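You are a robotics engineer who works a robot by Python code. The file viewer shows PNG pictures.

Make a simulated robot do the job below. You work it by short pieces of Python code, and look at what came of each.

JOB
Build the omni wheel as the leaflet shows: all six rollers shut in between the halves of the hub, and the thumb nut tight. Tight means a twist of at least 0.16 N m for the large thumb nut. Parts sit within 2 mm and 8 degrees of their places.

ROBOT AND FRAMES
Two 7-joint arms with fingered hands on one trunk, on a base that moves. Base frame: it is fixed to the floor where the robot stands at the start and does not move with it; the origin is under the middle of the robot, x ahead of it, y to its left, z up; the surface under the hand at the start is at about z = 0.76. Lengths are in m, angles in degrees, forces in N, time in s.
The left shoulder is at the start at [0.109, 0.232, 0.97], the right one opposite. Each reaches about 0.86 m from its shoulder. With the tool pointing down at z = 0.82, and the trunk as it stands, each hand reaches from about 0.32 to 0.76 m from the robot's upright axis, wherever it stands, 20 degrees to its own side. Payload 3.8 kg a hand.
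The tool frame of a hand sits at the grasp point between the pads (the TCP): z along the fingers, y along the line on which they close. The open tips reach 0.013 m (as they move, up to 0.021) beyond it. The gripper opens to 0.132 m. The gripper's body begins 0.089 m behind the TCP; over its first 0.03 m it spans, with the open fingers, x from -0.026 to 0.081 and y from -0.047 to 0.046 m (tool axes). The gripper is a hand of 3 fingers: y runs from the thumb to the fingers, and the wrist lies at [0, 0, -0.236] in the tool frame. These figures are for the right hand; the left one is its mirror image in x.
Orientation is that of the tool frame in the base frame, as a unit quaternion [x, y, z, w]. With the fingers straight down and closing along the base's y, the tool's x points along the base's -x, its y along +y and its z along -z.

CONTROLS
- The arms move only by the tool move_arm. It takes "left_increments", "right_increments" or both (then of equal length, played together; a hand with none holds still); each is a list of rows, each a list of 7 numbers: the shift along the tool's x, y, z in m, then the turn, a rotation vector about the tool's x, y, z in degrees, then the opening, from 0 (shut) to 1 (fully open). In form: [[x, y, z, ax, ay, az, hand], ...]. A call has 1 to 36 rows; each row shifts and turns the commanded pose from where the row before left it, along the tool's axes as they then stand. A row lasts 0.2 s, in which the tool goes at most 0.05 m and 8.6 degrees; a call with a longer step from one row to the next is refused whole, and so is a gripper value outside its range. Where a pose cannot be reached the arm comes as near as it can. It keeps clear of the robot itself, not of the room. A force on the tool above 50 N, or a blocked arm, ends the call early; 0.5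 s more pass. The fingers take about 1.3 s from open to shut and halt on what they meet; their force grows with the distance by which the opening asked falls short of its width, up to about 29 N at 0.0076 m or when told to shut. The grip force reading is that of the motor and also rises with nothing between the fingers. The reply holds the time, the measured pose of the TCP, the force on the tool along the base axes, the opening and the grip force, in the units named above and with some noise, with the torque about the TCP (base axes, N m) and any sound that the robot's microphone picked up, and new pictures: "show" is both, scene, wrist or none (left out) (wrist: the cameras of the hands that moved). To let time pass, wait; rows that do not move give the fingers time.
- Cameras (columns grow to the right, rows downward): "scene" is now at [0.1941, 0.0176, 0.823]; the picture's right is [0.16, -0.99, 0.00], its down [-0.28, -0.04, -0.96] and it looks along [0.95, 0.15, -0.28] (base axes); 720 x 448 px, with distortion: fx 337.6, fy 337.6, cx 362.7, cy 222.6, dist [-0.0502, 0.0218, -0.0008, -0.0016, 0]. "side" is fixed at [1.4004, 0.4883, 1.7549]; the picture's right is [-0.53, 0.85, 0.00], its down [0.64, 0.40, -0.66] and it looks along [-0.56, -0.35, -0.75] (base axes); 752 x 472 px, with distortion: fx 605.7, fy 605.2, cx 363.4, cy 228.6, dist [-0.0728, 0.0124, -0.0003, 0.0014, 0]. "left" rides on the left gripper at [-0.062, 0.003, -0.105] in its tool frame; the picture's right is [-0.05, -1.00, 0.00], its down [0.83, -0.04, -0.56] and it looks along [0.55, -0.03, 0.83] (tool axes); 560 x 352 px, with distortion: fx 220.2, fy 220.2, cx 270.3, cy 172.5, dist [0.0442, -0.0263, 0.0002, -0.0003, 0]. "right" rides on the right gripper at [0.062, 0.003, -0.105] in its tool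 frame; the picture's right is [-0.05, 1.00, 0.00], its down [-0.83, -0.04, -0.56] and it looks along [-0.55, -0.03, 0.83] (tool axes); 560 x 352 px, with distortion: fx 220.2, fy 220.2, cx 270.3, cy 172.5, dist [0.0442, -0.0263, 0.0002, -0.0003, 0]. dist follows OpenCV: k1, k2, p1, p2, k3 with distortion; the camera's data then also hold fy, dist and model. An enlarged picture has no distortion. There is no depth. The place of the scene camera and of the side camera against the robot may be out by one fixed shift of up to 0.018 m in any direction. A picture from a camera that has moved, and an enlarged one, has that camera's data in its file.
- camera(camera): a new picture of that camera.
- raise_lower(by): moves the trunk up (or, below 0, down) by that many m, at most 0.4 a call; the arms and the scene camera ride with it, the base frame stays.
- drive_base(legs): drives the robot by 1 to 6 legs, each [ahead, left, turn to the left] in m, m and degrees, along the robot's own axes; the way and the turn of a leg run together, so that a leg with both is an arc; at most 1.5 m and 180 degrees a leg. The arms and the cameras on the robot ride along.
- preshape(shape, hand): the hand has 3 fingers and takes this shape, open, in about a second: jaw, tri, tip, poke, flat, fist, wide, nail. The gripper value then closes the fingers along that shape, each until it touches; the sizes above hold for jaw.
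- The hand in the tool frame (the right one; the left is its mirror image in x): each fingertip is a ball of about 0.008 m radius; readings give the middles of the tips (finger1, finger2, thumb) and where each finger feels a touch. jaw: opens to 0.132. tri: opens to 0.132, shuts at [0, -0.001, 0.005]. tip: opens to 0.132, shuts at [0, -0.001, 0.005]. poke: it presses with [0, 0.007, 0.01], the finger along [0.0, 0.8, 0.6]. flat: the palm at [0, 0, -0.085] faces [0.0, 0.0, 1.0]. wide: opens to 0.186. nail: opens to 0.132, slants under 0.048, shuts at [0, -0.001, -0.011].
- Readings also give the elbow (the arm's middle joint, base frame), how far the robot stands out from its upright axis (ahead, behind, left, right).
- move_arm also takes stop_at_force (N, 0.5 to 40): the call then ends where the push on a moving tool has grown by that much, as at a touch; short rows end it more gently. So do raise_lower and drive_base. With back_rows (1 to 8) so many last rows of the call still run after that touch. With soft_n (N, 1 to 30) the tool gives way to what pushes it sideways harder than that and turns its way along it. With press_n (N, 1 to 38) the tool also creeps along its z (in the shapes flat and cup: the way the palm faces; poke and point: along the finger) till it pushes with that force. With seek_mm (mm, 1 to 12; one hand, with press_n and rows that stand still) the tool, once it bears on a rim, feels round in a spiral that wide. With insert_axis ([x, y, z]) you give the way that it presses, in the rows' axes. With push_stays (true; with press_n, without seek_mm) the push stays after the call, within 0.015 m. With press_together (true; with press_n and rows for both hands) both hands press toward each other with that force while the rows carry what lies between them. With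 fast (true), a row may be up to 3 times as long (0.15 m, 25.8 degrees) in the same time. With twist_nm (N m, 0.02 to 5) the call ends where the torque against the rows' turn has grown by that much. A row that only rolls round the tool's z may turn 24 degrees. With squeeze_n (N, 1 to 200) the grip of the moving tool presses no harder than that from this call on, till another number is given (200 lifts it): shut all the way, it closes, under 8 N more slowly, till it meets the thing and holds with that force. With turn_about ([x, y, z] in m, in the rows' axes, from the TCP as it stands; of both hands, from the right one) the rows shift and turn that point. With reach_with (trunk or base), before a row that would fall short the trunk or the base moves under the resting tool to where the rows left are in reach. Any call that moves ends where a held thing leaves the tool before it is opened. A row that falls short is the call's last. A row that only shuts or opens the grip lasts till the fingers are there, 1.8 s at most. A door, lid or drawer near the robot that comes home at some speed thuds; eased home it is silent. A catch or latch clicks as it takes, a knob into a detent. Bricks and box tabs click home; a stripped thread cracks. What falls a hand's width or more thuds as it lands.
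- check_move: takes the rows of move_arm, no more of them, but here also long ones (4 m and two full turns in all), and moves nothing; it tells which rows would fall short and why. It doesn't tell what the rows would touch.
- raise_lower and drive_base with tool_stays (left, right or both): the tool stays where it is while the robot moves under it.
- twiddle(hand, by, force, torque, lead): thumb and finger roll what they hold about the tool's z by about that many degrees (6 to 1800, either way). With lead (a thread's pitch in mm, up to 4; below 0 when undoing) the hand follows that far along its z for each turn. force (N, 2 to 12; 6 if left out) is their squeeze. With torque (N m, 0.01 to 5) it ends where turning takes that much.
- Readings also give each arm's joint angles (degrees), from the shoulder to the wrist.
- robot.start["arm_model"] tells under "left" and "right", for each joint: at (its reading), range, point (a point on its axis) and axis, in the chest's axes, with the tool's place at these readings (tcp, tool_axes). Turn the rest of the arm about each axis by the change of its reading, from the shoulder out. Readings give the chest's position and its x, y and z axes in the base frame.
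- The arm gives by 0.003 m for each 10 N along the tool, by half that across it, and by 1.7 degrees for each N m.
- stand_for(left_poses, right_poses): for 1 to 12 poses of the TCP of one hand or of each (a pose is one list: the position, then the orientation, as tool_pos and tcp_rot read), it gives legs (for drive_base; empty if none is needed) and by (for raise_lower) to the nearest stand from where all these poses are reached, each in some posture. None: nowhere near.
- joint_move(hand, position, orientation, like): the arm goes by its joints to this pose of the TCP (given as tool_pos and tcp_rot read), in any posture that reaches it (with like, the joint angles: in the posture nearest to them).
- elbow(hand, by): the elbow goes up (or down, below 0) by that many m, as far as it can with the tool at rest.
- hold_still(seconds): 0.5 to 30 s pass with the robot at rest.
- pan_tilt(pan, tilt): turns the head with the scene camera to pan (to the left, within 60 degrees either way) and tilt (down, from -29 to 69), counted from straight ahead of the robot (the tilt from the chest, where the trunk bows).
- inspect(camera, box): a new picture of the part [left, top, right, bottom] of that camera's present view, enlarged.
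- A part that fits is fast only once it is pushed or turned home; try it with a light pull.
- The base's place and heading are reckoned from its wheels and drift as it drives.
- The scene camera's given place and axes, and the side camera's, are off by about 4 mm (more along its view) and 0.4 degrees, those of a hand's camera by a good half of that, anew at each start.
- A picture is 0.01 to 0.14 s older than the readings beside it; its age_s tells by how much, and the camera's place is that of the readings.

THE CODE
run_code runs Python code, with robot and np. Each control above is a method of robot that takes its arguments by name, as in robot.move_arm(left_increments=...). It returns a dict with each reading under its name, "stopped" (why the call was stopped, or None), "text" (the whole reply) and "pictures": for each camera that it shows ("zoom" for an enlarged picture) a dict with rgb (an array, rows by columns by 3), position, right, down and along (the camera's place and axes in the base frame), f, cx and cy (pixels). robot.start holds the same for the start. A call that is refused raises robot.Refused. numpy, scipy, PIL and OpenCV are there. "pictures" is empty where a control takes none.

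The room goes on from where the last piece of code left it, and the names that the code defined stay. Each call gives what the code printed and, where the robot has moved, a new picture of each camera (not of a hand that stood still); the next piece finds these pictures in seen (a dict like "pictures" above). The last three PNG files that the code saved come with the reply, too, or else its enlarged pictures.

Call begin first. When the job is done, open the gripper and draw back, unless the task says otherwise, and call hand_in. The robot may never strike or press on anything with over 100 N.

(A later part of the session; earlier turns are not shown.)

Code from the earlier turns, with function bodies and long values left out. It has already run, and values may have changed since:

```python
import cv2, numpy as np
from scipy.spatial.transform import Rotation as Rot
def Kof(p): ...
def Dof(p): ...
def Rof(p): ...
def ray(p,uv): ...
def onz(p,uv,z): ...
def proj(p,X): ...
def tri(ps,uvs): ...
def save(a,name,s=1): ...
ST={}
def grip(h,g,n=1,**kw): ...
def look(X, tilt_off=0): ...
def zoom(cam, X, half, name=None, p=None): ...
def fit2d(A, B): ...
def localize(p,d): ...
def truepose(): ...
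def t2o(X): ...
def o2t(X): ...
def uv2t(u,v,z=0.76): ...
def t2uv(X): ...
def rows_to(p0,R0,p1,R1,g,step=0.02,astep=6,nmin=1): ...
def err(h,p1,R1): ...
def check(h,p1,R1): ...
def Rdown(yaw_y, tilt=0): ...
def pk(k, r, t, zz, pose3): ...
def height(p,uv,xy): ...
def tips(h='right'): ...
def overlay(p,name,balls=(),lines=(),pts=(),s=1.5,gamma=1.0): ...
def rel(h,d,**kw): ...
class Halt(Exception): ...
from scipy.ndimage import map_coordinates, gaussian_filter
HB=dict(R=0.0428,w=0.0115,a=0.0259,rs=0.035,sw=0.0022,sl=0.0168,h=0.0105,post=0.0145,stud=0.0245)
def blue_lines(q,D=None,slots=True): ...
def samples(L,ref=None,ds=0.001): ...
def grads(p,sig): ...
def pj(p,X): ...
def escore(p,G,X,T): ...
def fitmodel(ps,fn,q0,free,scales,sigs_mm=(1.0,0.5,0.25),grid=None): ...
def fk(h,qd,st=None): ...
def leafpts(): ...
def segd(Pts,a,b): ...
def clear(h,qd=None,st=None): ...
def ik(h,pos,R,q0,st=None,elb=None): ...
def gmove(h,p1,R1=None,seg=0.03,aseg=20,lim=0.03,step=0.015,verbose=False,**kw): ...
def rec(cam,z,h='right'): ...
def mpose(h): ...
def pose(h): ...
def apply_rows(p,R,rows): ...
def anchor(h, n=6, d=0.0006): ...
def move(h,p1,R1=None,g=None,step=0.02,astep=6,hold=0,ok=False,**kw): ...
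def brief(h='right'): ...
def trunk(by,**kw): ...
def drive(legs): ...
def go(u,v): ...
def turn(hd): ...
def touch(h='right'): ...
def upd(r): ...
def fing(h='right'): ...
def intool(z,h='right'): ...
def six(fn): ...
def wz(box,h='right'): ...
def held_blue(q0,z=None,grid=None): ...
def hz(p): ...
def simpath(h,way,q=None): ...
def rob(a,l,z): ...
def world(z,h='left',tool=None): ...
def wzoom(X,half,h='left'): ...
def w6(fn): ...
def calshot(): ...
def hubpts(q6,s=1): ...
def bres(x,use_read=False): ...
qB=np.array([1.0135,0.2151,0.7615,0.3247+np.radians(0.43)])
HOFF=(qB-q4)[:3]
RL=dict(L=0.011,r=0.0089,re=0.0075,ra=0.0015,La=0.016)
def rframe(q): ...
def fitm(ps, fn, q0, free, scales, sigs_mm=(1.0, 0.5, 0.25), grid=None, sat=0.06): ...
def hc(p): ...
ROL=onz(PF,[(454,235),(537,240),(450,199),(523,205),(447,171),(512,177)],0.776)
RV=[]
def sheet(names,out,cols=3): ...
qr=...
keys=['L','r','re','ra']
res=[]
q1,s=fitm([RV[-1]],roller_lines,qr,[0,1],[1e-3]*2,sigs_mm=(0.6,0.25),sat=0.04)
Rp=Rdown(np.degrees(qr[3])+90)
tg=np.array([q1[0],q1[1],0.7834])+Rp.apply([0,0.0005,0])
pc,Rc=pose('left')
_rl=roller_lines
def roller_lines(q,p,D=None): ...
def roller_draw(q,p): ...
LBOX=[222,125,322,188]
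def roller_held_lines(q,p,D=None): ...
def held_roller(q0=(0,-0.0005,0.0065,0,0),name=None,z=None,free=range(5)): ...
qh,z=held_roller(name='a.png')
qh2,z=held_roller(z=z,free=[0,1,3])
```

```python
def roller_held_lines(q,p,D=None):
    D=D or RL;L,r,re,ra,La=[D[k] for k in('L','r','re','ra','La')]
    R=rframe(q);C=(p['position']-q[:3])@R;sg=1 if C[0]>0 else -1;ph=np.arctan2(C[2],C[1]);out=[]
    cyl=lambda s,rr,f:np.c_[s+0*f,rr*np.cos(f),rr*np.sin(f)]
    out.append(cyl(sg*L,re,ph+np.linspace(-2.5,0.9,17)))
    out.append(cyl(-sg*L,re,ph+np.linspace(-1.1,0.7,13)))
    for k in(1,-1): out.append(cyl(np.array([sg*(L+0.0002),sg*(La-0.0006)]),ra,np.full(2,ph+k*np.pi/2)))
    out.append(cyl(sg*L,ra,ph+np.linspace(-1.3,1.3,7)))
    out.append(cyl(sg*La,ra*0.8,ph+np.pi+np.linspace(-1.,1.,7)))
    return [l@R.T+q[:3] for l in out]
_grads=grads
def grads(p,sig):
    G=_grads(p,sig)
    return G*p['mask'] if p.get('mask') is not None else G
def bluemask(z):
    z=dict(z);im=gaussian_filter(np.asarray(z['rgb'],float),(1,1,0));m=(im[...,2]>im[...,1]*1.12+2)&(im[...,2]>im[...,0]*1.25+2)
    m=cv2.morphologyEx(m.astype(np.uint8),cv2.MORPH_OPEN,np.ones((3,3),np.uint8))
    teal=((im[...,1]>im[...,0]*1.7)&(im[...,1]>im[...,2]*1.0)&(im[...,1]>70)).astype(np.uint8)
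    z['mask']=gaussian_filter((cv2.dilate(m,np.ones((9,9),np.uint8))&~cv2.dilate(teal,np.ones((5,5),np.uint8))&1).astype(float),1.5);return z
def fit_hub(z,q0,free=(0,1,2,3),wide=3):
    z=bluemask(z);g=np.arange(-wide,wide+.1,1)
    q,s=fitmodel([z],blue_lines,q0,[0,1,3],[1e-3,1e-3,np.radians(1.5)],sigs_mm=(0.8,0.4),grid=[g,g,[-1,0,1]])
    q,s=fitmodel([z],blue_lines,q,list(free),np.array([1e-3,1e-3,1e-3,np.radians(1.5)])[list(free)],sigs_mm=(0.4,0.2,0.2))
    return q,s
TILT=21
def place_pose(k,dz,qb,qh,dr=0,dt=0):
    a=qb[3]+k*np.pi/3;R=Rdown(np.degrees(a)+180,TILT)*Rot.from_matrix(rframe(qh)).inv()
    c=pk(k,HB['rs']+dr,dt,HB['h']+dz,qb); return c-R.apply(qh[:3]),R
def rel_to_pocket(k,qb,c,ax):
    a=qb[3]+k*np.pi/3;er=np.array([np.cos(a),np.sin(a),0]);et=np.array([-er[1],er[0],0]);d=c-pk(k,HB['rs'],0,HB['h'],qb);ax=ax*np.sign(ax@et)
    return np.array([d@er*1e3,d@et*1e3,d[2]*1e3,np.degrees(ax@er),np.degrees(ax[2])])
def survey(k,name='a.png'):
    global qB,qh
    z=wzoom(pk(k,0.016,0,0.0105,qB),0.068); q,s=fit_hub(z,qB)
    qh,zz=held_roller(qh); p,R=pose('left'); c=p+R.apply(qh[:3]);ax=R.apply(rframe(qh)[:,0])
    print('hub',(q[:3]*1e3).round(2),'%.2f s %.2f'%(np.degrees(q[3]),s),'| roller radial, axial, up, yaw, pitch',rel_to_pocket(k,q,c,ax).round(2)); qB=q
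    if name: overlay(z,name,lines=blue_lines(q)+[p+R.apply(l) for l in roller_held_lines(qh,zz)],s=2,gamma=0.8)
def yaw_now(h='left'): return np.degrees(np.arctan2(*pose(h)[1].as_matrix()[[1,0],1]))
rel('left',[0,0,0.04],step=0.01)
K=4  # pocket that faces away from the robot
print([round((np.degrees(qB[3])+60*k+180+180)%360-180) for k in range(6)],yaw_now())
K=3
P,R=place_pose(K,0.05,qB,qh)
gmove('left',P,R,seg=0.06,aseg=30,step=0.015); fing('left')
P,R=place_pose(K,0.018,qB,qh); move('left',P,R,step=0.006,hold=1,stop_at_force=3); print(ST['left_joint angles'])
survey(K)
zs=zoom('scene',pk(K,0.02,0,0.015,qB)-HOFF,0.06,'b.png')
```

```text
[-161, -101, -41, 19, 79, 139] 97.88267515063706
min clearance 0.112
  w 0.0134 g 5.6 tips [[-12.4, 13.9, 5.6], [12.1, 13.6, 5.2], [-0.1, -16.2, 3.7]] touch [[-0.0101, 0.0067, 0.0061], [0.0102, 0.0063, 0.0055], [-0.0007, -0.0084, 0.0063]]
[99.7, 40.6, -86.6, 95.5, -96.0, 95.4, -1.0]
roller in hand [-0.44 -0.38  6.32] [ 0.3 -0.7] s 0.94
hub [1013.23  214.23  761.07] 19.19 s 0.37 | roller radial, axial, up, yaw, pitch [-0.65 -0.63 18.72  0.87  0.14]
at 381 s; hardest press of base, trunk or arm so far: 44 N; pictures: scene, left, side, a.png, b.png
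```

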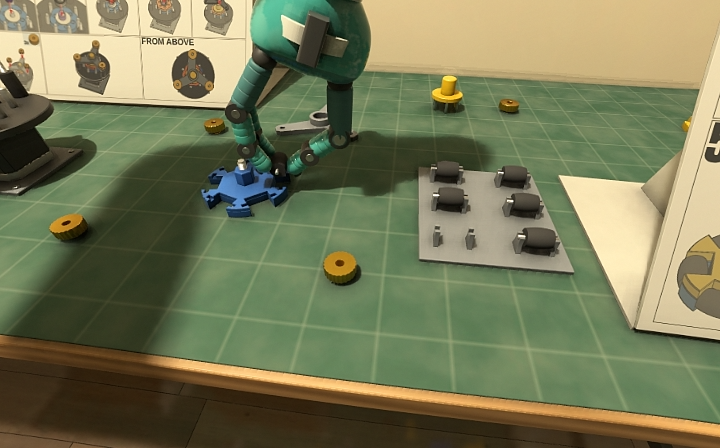

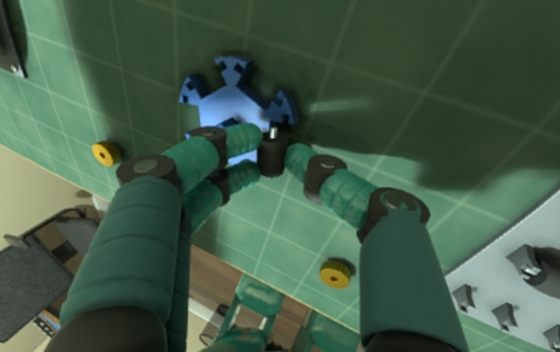

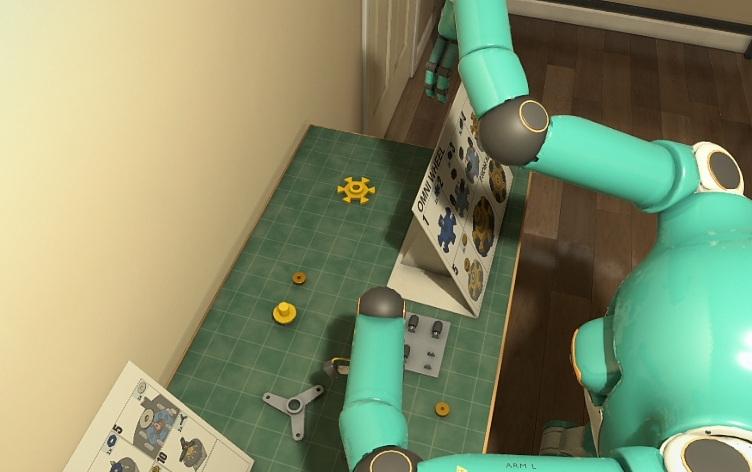

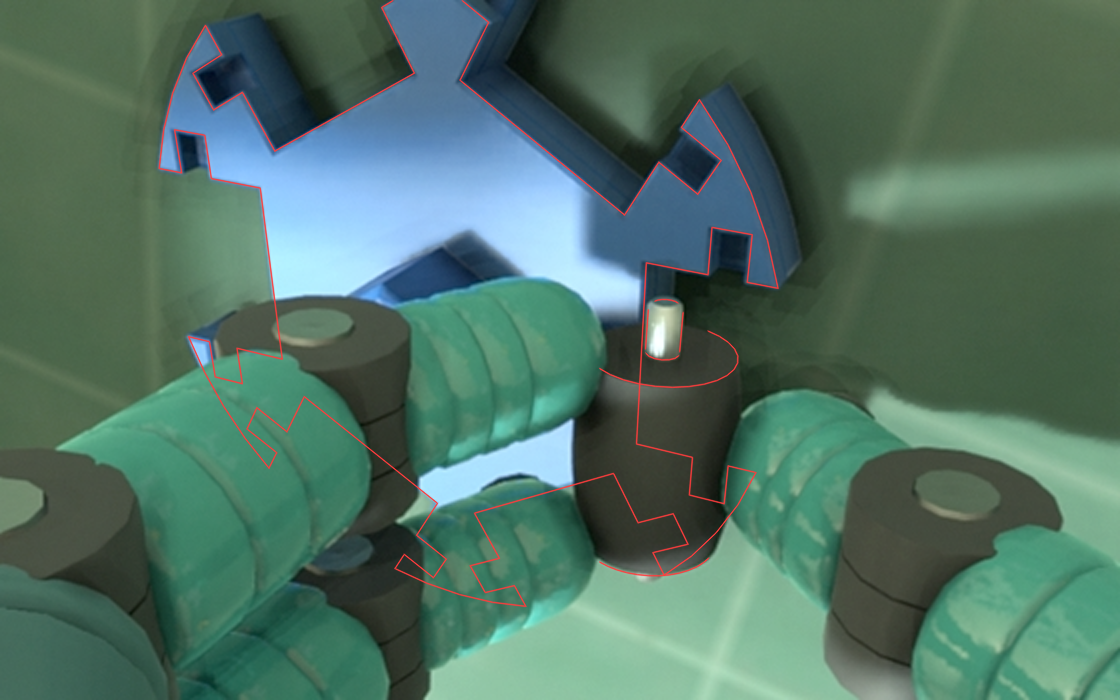

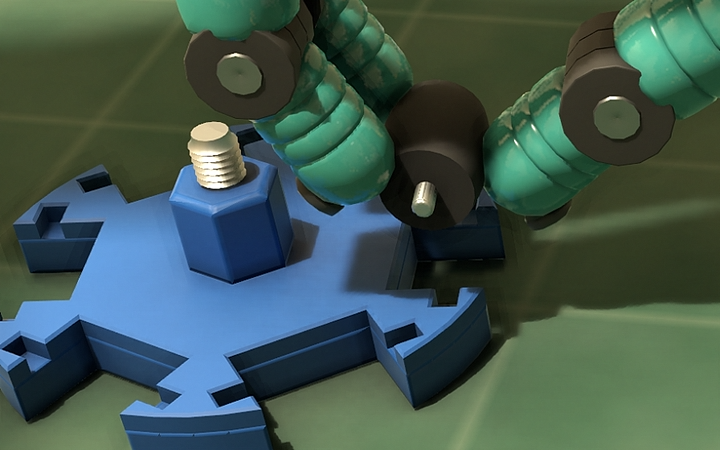

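```python
def headcheck(k,name='b.png',half=0.05):
    zs=hc(zoom('scene',pk(k,0.018,0,0.012,qB)-HOFF,half))
    q,s=fit_hub(zs,qB,wide=4); p,R=pose('left'); c=p+R.apply(qh[:3]);ax=R.apply(rframe(qh)[:,0])
    D=Rot.from_euler('z',q[3]-qB[3]); c=D.apply(c-qB[:3])+q[:3];ax=D.apply(ax)
    qq=np.r_[c,np.arctan2(ax[1],ax[0]),-np.arcsin(ax[2])]
    print('head hub',((q-qB)[:3]*1e3).round(2),'%.2f s %.2f'%(np.degrees(q[3]-qB[3]),s))
    overlay(zs,name,lines=blue_lines(q)+roller_draw(qq,zs),gamma=0.8)
P,R=place_pose(K,0.0095,qB,qh); move('left',P,R,step=0.003,hold=1,stop_at_force=2.5)
survey(K); headcheck(K)
```

```text
roller in hand [-0.53 -0.42  6.3 ] [ 0.2 -1.1] s 0.95
hub [1012.13  214.4   760.3 ] 19.33 s 0.39 | roller radial, axial, up, yaw, pitch [-0.94  0.53 10.27  0.19  0.41]
head hub [0.81 1.32 1.79] -0.97 s 0.44
at 382 s; hardest press of base, trunk or arm so far: 44 N; pictures: scene, left, side, a.png, b.png
```

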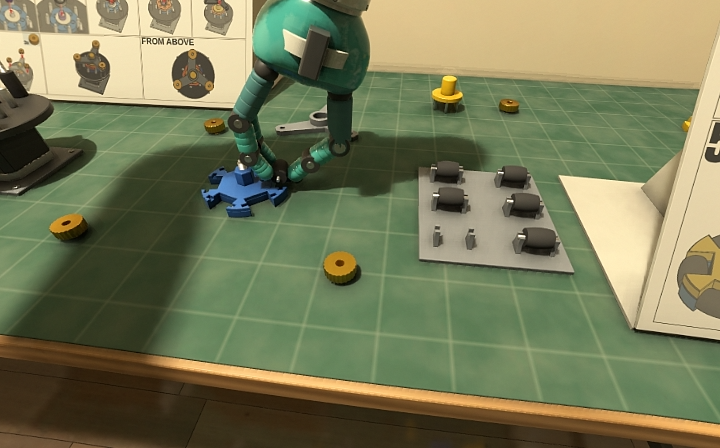

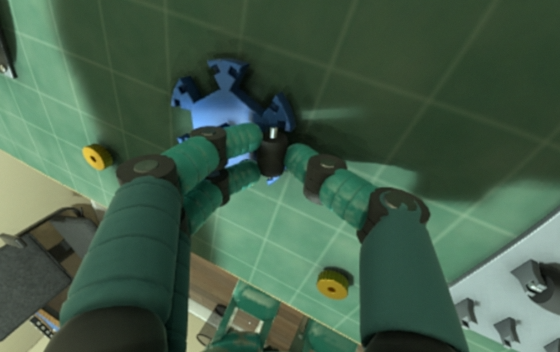

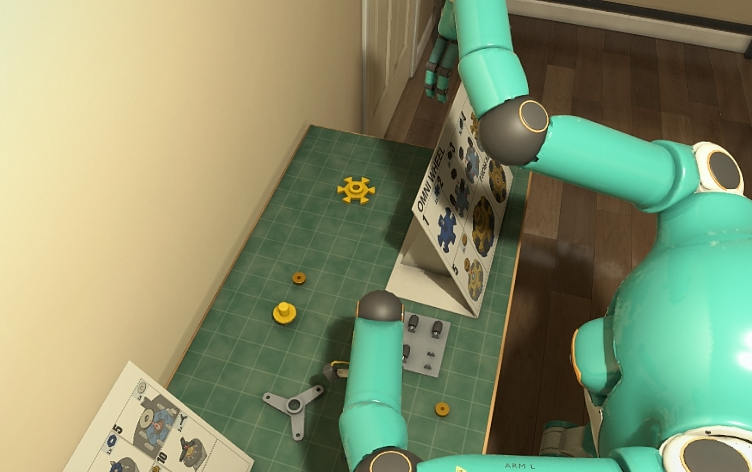

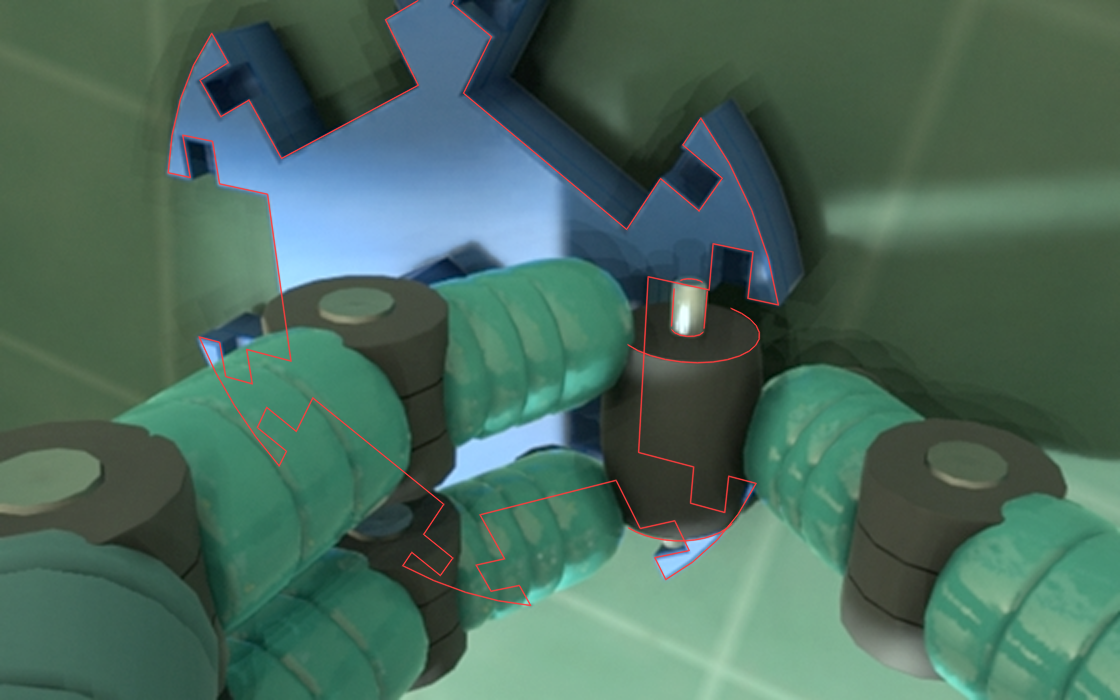

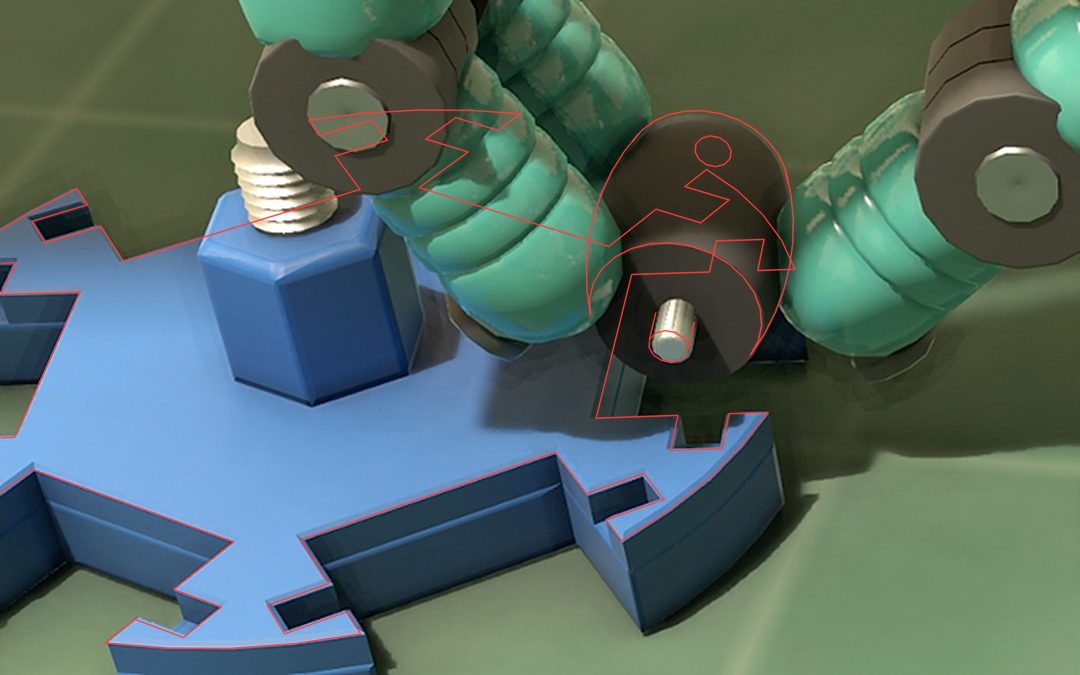

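```python
for it in range(2):
    P,R=place_pose(K,0.0095,qB,qh); R=pose('left')[1]; P=pk(K,HB['rs'],0,HB['h']+0.009,qB)-R.apply(qh[:3])
    move('left',P,R,step=0.003,hold=2); survey(K)
headcheck(K)
```

```text
roller in hand [-0.51 -0.41  6.35] [ 0.2 -1.1] s 0.95
hub [1011.93  214.94  760.67] 19.33 s 0.38 | roller radial, axial, up, yaw, pitch [-0.03  0.56  8.58  0.19  0.42]
roller in hand [-0.36 -0.5   6.71] [ 0.2 -0.9] s 0.96
hub [1011.91  214.1   761.33] 19.04 s 0.38 | roller radial, axial, up, yaw, pitch [-0.35 -0.77  7.98 -0.24  0.26]
head hub [1.2  1.36 0.54] -0.62 s 0.43
at 384 s; hardest press of base, trunk or arm so far: 44 N; pictures: scene, side, a.png, b.png
```

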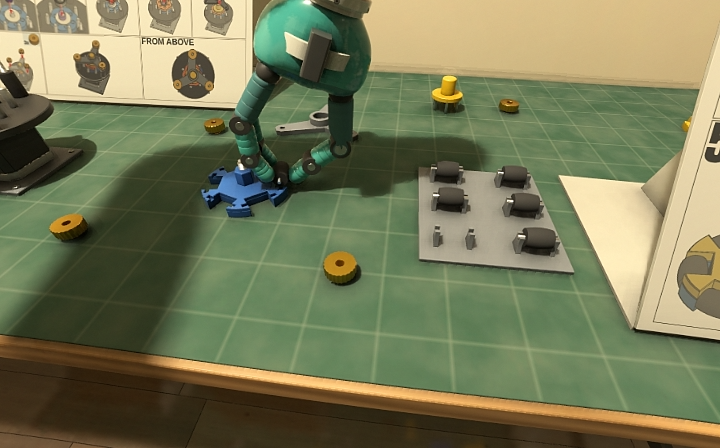

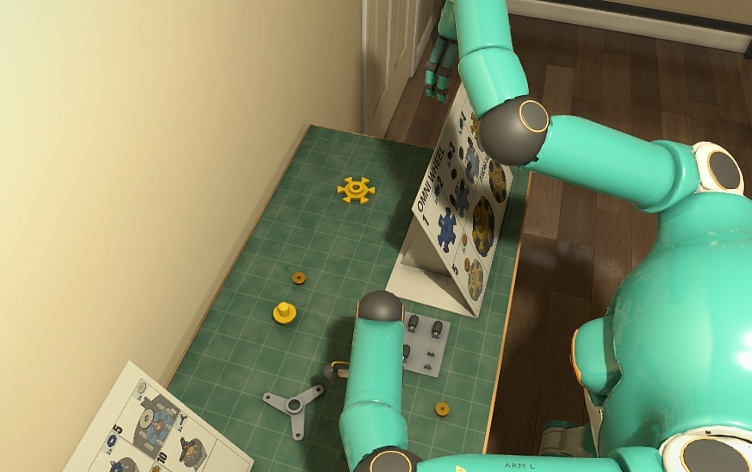

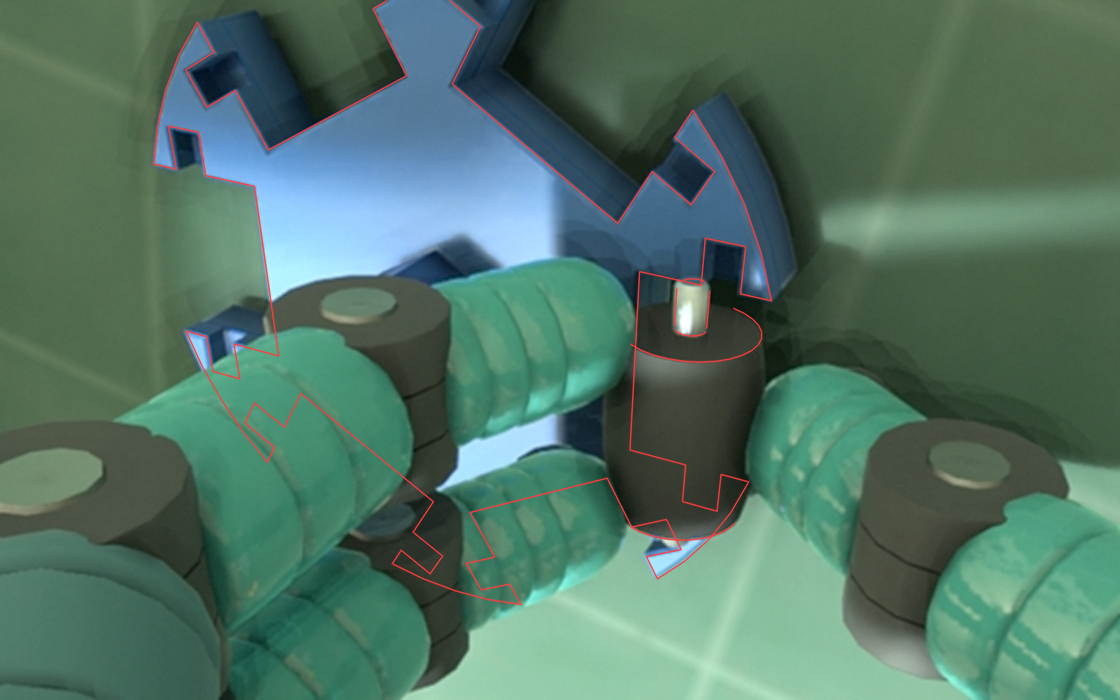

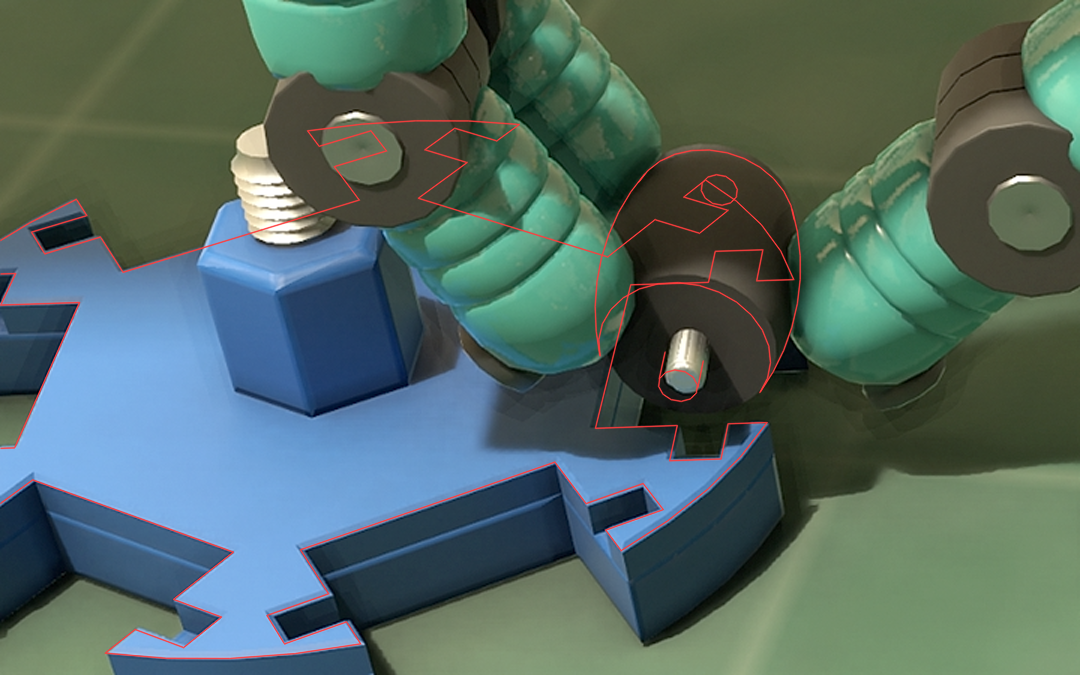

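```python
def pocket_axes(k):
    a=qB[3]+k*np.pi/3;er=np.array([np.cos(a),np.sin(a),0]);return er,np.array([-er[1],er[0],0])
def nudge(k,dr=0,dt=0,dz=0,**kw):
    er,et=pocket_axes(k);return rel('left',(er*dr+et*dt+np.array([0,0,dz]))*1e-3,**kw)
nudge(K,0.25,0.35,0,hold=1)
r=nudge(K,0,0,-5.3,step=0.0005,stop_at_force=2,ok=True); brief('left'); fing('left')
survey(K); headcheck(K,half=0.04)
```

```text
left t 386.6 pos [0.9731 0.2013 0.7826] cmd [0.9761 0.2025 0.781 ] z [ 0.336  0.122 -0.934] yaw_y 19.9 F [0.3, -0.1, -0.1] M [0.0, 0.0, 0.0] w 0.0132 g 6.3 stop None
  w 0.0132 g 6.3 tips [[-12.4, 13.9, 5.6], [12.4, 14.2, 4.3], [-0.2, -15.0, 3.7]] touch [[-0.01, 0.0067, 0.006], [0.01, 0.0067, 0.0064], [-0.0003, -0.0081, 0.0062]]
roller in hand [-0.37 -0.52  6.28] [0.2 0.3] s 0.95
hub [1013.47  214.28  760.41] 18.90 s 0.41 | roller radial, axial, up, yaw, pitch [ 1.61 -0.64  4.   -0.74 -0.86]
head hub [0.12 0.37 0.7 ] -0.57 s 0.22
at 387 s; hardest press of base, trunk or arm so far: 44 N; pictures: scene, left, side, a.png, b.png
```

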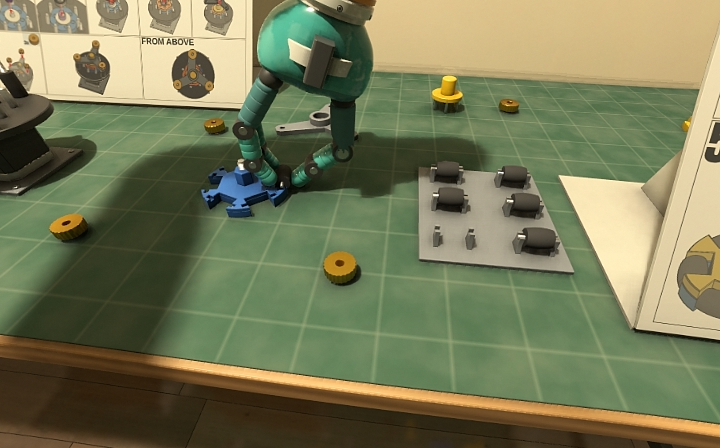

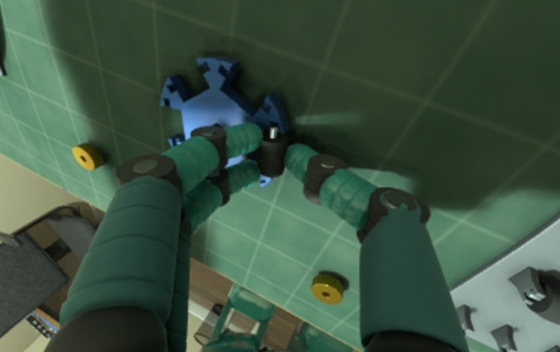

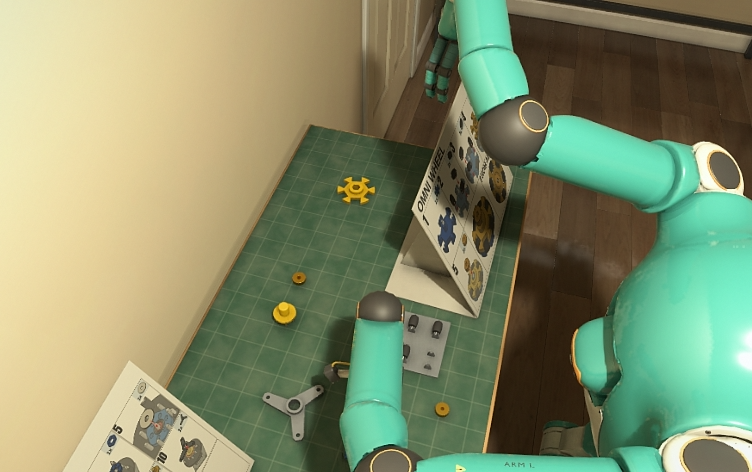

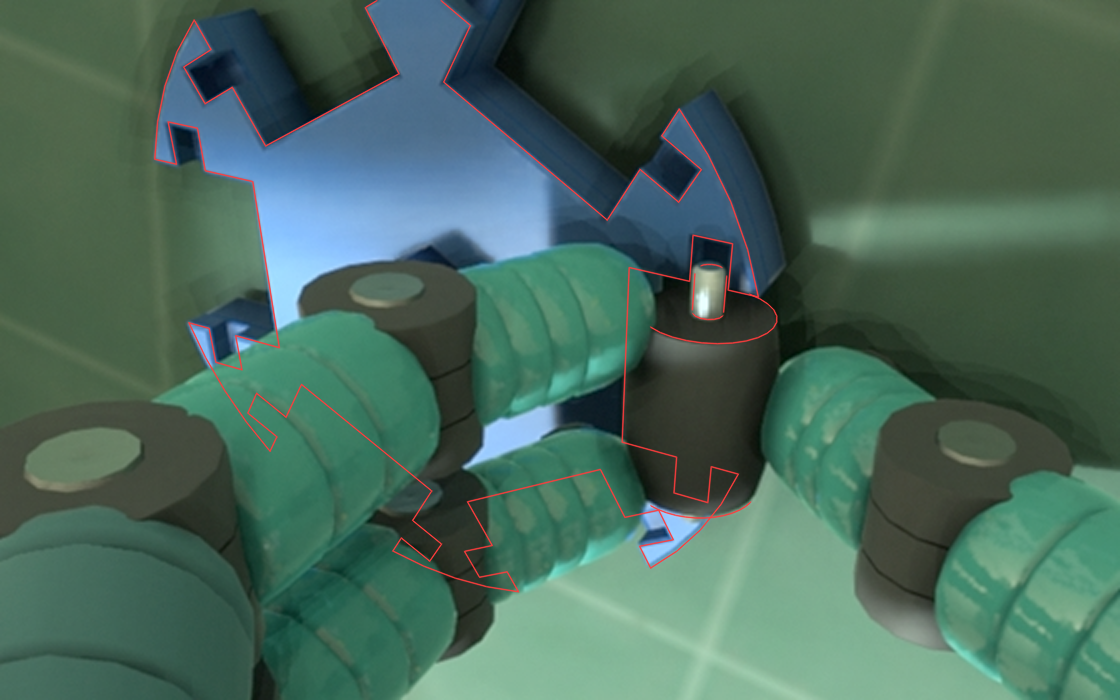

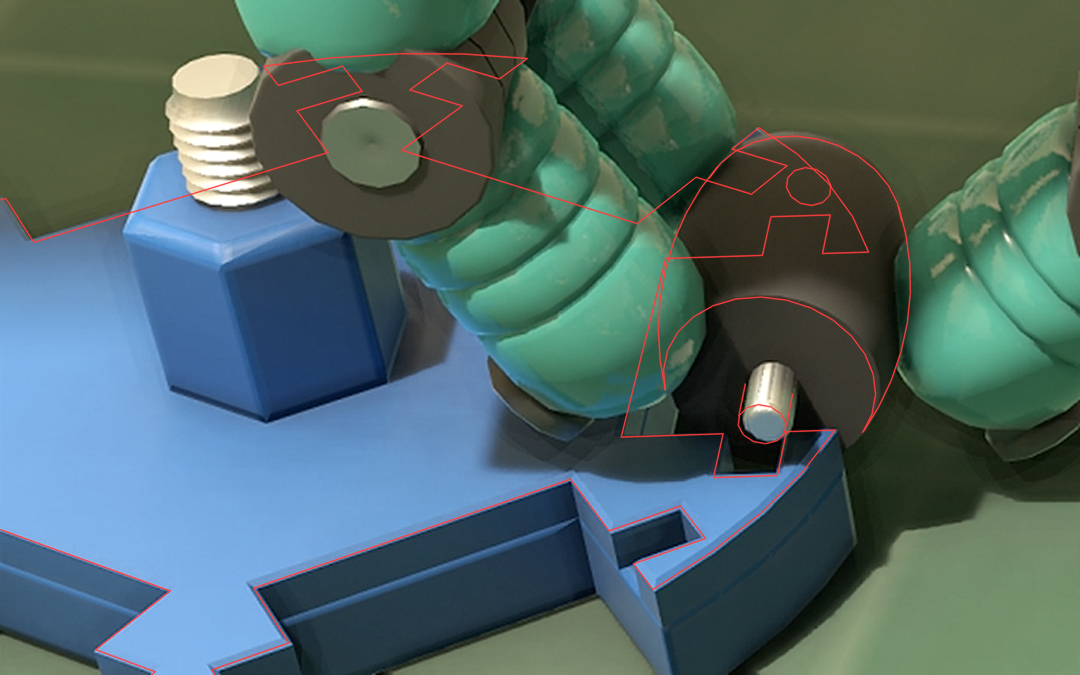

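```python
r=nudge(K,-1.4,0.3,-0.8,step=0.0005,stop_at_force=2,ok=True,hold=2); brief('left')
survey(K); headcheck(K,half=0.04)
```

```text
left t 388.0 pos [0.9762 0.2009 0.7815] cmd [0.9776 0.2027 0.7802] z [ 0.336  0.122 -0.934] yaw_y 19.9 F [-1.1, -0.4, 0.7] M [-0.01, 0.01, -0.01] w 0.0132 g 6.1 stop None
roller in hand [ 0.9  -0.4   8.21] [1.2 1.7] s 0.91
hub [1012.45  214.8   760.66] 18.84 s 0.40 | roller radial, axial, up, yaw, pitch [-1.37 -0.78  1.2  -0.38 -2.49]
head hub [0.81 0.37 0.98] -0.55 s 0.24
at 388 s; hardest press of base, trunk or arm so far: 44 N; pictures: scene, side, a.png, b.png
```

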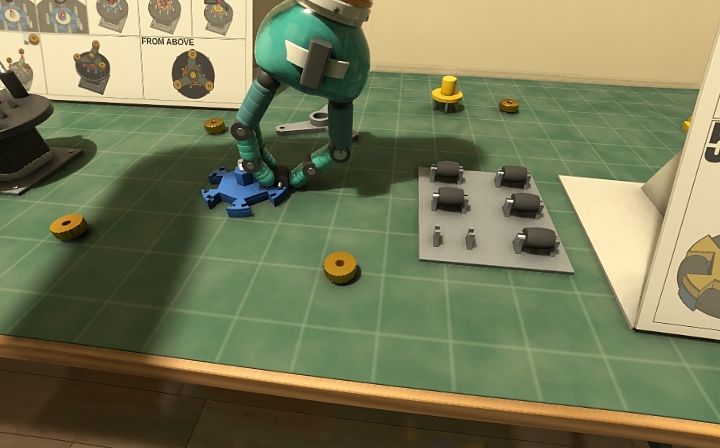

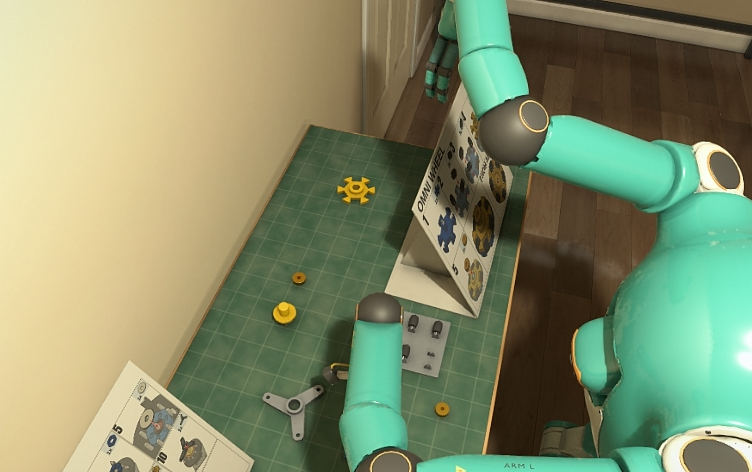

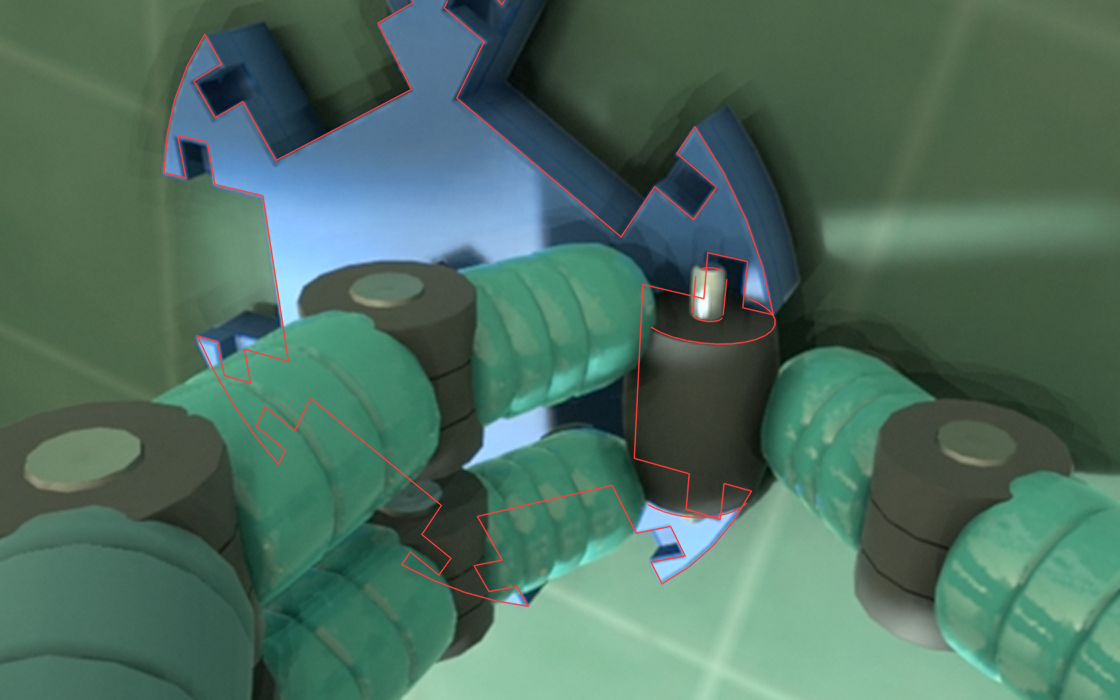

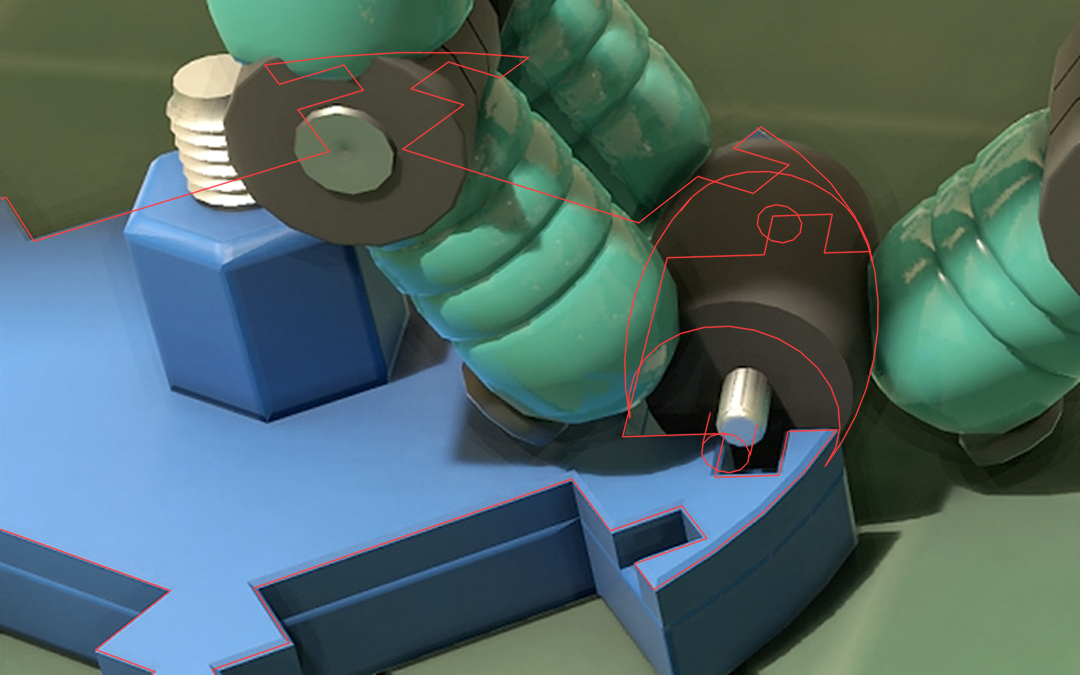

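```python
ZH=0.00645;PH=0.0
def survey(k,name='a.png'):
    global qB,qh
    z=wzoom(pk(k,0.016,0,0.0105,qB),0.068); q,s=fit_hub(z,qB)
    qh,zz=held_roller(np.r_[qh[:2],ZH,qh[3],PH],free=[0,1,3]); p,R=pose('left'); c=p+R.apply(qh[:3]);ax=R.apply(rframe(qh)[:,0])
    e=rel_to_pocket(k,q,c,ax)
    print('hub',(q[:3]*1e3).round(2),'%.2f s %.2f'%(np.degrees(q[3]),s),'| roller radial, axial, up, yaw, pitch',e.round(2)); qB=q
    if name: overlay(z,name,lines=blue_lines(q)+[p+R.apply(l) for l in roller_held_lines(qh,zz)],s=2,gamma=0.8)
    return e
qh=np.array([-0.0004,-0.0005,ZH,0,0]); e=survey(K,None)
if abs(e[0])<0.7:
    grip('left',0.155,2); fing('left')
    z=wzoom(pk(K,0.03,0,0.0105,qB),0.04); save(z['rgb'],'a.png',2)
    zoom('scene',pk(K,0.025,0,0.012,qB)-HOFF,0.04,'b.png')
```

```text
roller in hand [-0.28 -0.35  6.45] [0.6 0. ] s 0.87
hub [1012.5   214.81  760.58] 18.83 s 0.40 | roller radial, axial, up, yaw, pitch [-0.75  0.42  2.92 -0.35 -0.72]
at 388 s; hardest press of base, trunk or arm so far: 44 N; pictures: 489_zoom.png, 490_zoom.png
```

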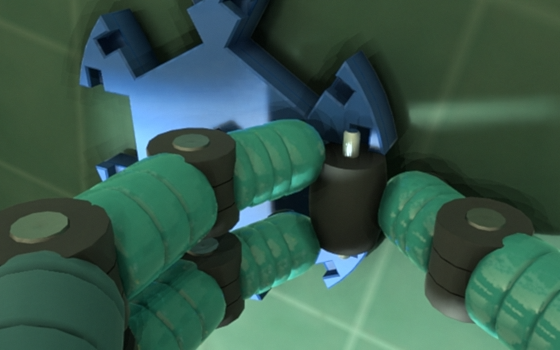

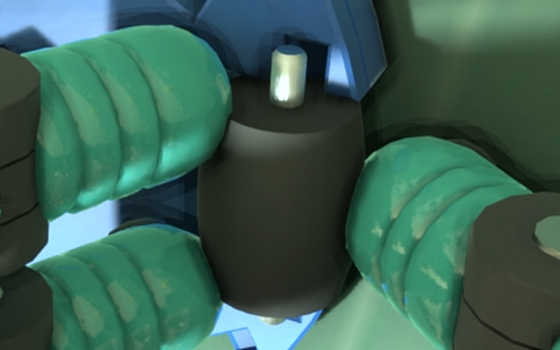

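```python
nudge(K,0.3,0,-0.3,step=0.0005,stop_at_force=2,ok=True,hold=2); e=survey(K,None)
if abs(e[0])<0.9:
    grip('left',0.155,2); fing('left')
    z=wzoom(pk(K,0.03,0,0.0105,qB),0.04); save(z['rgb'],'a.png',2)
    zoom('scene',pk(K,0.025,0,0.012,qB)-HOFF,0.04,'b.png')
```

```text
roller in hand [-0.32 -0.46  6.45] [0.5 0. ] s 0.87
hub [1012.37  214.76  760.25] 18.87 s 0.39 | roller radial, axial, up, yaw, pitch [-0.48  0.43  2.92 -0.43 -0.67]
  w 0.0196 g 0.0 tips [[-12.1, 18.3, 4.7], [11.9, 18.5, 5.3], [0.2, -18.0, 4.2]] touch None
at 390 s; hardest press of base, trunk or arm so far: 44 N; pictures: scene, left, side, a.png, b.png
```

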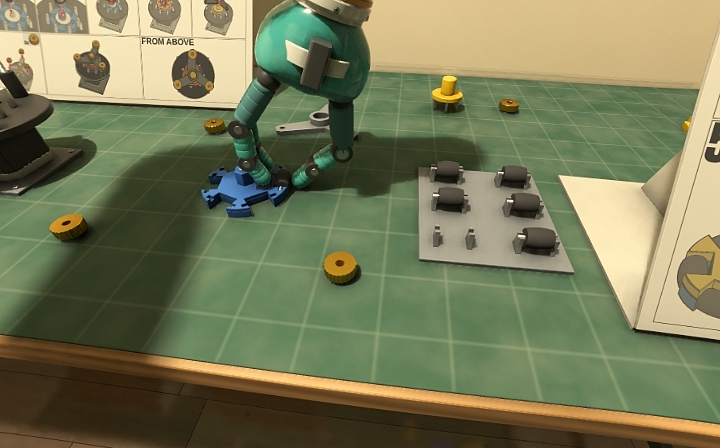

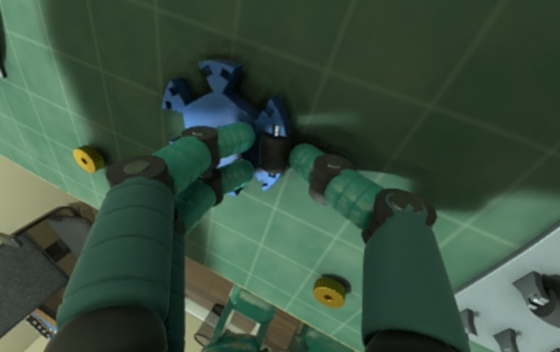

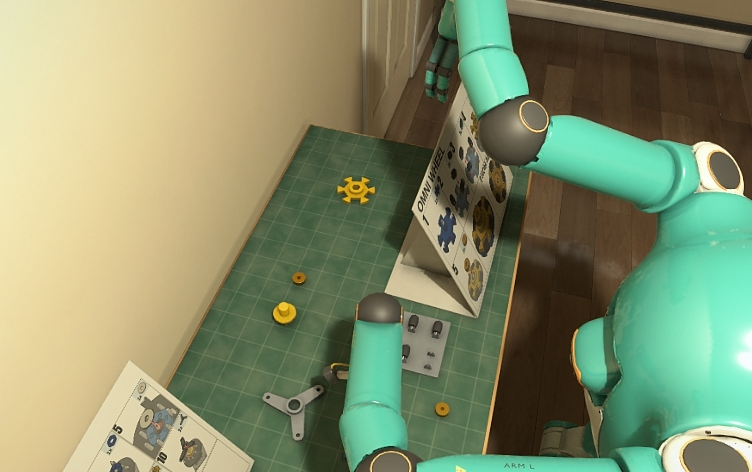

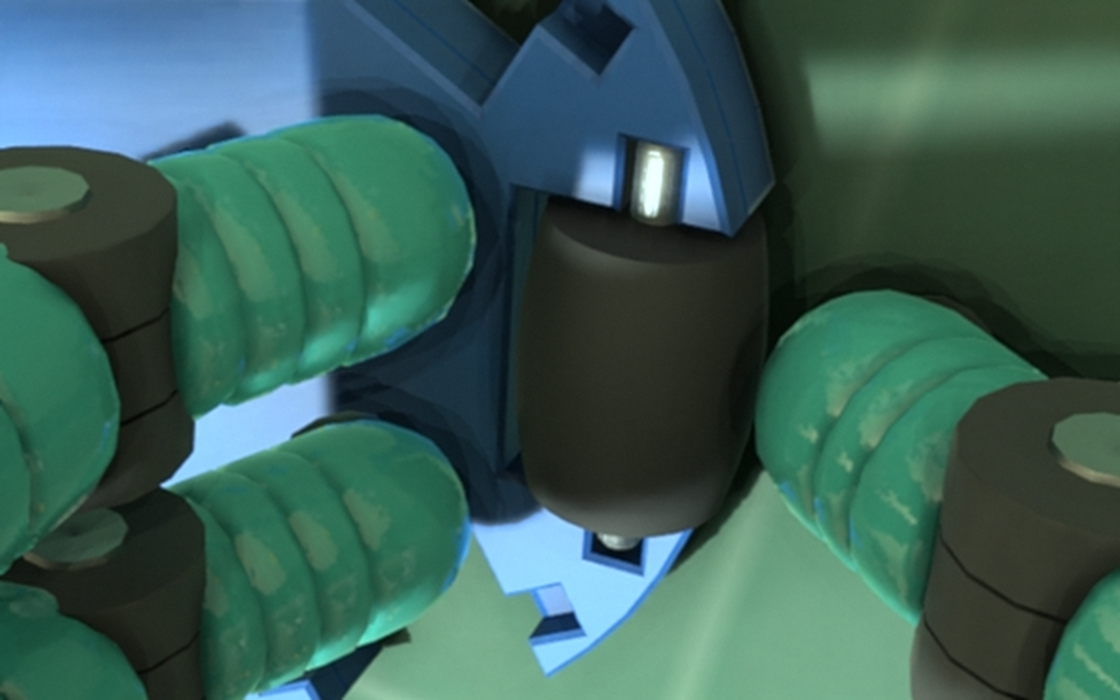

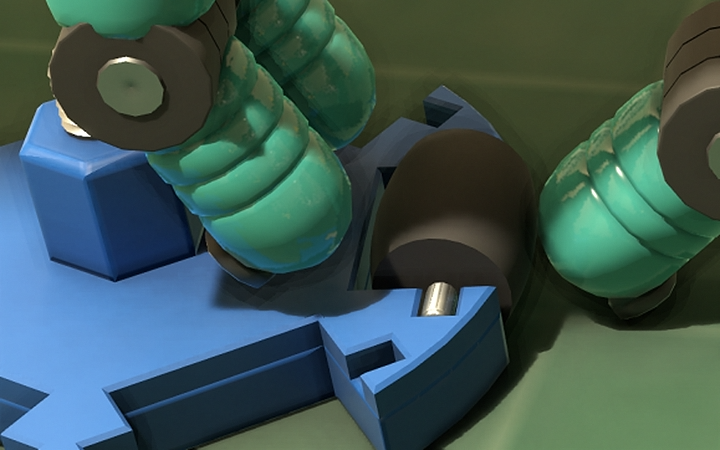

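```python
def retreat():
    p,R=pose('left'); move('left',p+R.apply([0,0,-0.02]),R,step=0.004,stop_at_force=3); rel('left',[0,0,0.035],step=0.012)
def wrap(a): return (a+175)%360-175   # yaw range the wrist can take: about -170..185
def travel(P,R,zmin=0.84):
    # go at height, turning the wrist through the allowed side
    p0,R0=pose('left');y0=yaw_now();y1=np.degrees(np.arctan2(*R.as_matrix()[[1,0],1]))
    if y0<-140:y0+=360
    if y1<-140:y1+=360
    z=max(zmin,P[2])
    if abs(y1-y0)>120:
        m=(p0+P)/2; gmove('left',[m[0],m[1],max(z,p0[2])],Rdown((y0+y1)/2),seg=0.06,aseg=30,astep=8)
    gmove('left',[P[0],P[1],z],R,seg=0.06,aseg=30,astep=8,lim=0.02)
def pick(i,lean=0):
    global qh,PH,ZH
    c=np.r_[ROL[i][:2]+(qr[:2]-ROL[0][:2]),0.7769]
    Rp=Rot.from_rotvec(np.radians(lean)*np.array([-np.sin(qr[3]),np.cos(qr[3]),0]))*Rdown(np.degrees(qr[3])+90)
    hand=np.array([0,-0.0005,ZH])
    P=c-Rp.apply(hand); travel(P,Rp); grip('left',0.2)
    gmove('left',P+[0,0,0.018],Rp,hold=1,lim=0.02)
    z=wzoom(c,0.032); q,s=fitm([z],roller_lines,np.r_[c,qr[3],0],[0,1],[1e-3]*2,sigs_mm=(0.8,0.4,0.25),sat=0.04,grid=[range(-5,6),range(-5,6)])
    print('roller on tray',((q[:3]-c)*1e3).round(2),'s %.2f'%s); assert s>0.45
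    move('left',q[:3]-Rp.apply(hand),Rp,step=0.003,stop_at_force=3,hold=1)
    z=wzoom(q[:3],0.032); q2,s=fitm([z],roller_lines,q,[0,1],[1e-3]*2,sigs_mm=(0.6,0.25),sat=0.04,grid=[np.arange(-2,2.1,.5)]*2)
    print('at grip height',((q2-q)[:3]*1e3).round(2),'s %.2f'%s); assert s>0.45
    if np.linalg.norm((q2-q)[:2])>0.0008: move('left',(q[:3]+0.7*(q2-q)[:3])-Rp.apply(hand),Rp,step=0.003,stop_at_force=3,hold=1)
    grip('left',0.07,1,squeeze_n=6); grip('left',0.07,3); fing('left')
    ax=Rp.inv().apply(rframe(qr)[:,0]);ax*=np.sign(ax[0]);PH=-np.arcsin(ax[2])
    rel('left',[0,0,0.012],step=0.002,stop_at_force=4); rel('left',[0,0,0.02],step=0.008,hold=1)
    qh,z=held_roller(np.r_[hand,0,PH],free=[0,1,3],name='a.png'); held_roller(qh,z=z); fing('left')
retreat()
pick(2)
```

```text
min clearance 0.074
min clearance 0.075
roller on tray [0.34 0.01 0.  ] s 0.68
at grip height [0.36 0.21 0.  ] s 0.69
  w 0.0146 g 6.1 tips [[-11.9, 13.5, 4.3], [12.4, 14.0, 4.8], [0.1, -15.5, 3.3]] touch [[-0.0105, 0.0084, 0.0064], [0.0101, 0.0079, 0.0057], [-0.0001, -0.0079, 0.0044]]
roller in hand [-0.03 -0.25  6.45] [ 0.  -0.2] s 0.76
roller in hand [ 1.14 -0.32  8.16] [-0.1  0.5] s 0.80
  w 0.0146 g 5.7 tips [[-11.9, 13.5, 4.3], [12.4, 14.0, 4.8], [0.1, -15.5, 3.3]] touch [[-0.0099, 0.008, 0.0062], [0.01, 0.0086, 0.0069], [0.0005, -0.008, 0.0051]]
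at 405 s; hardest press of base, trunk or arm so far: 44 N; pictures: scene, left, side, a.png
```

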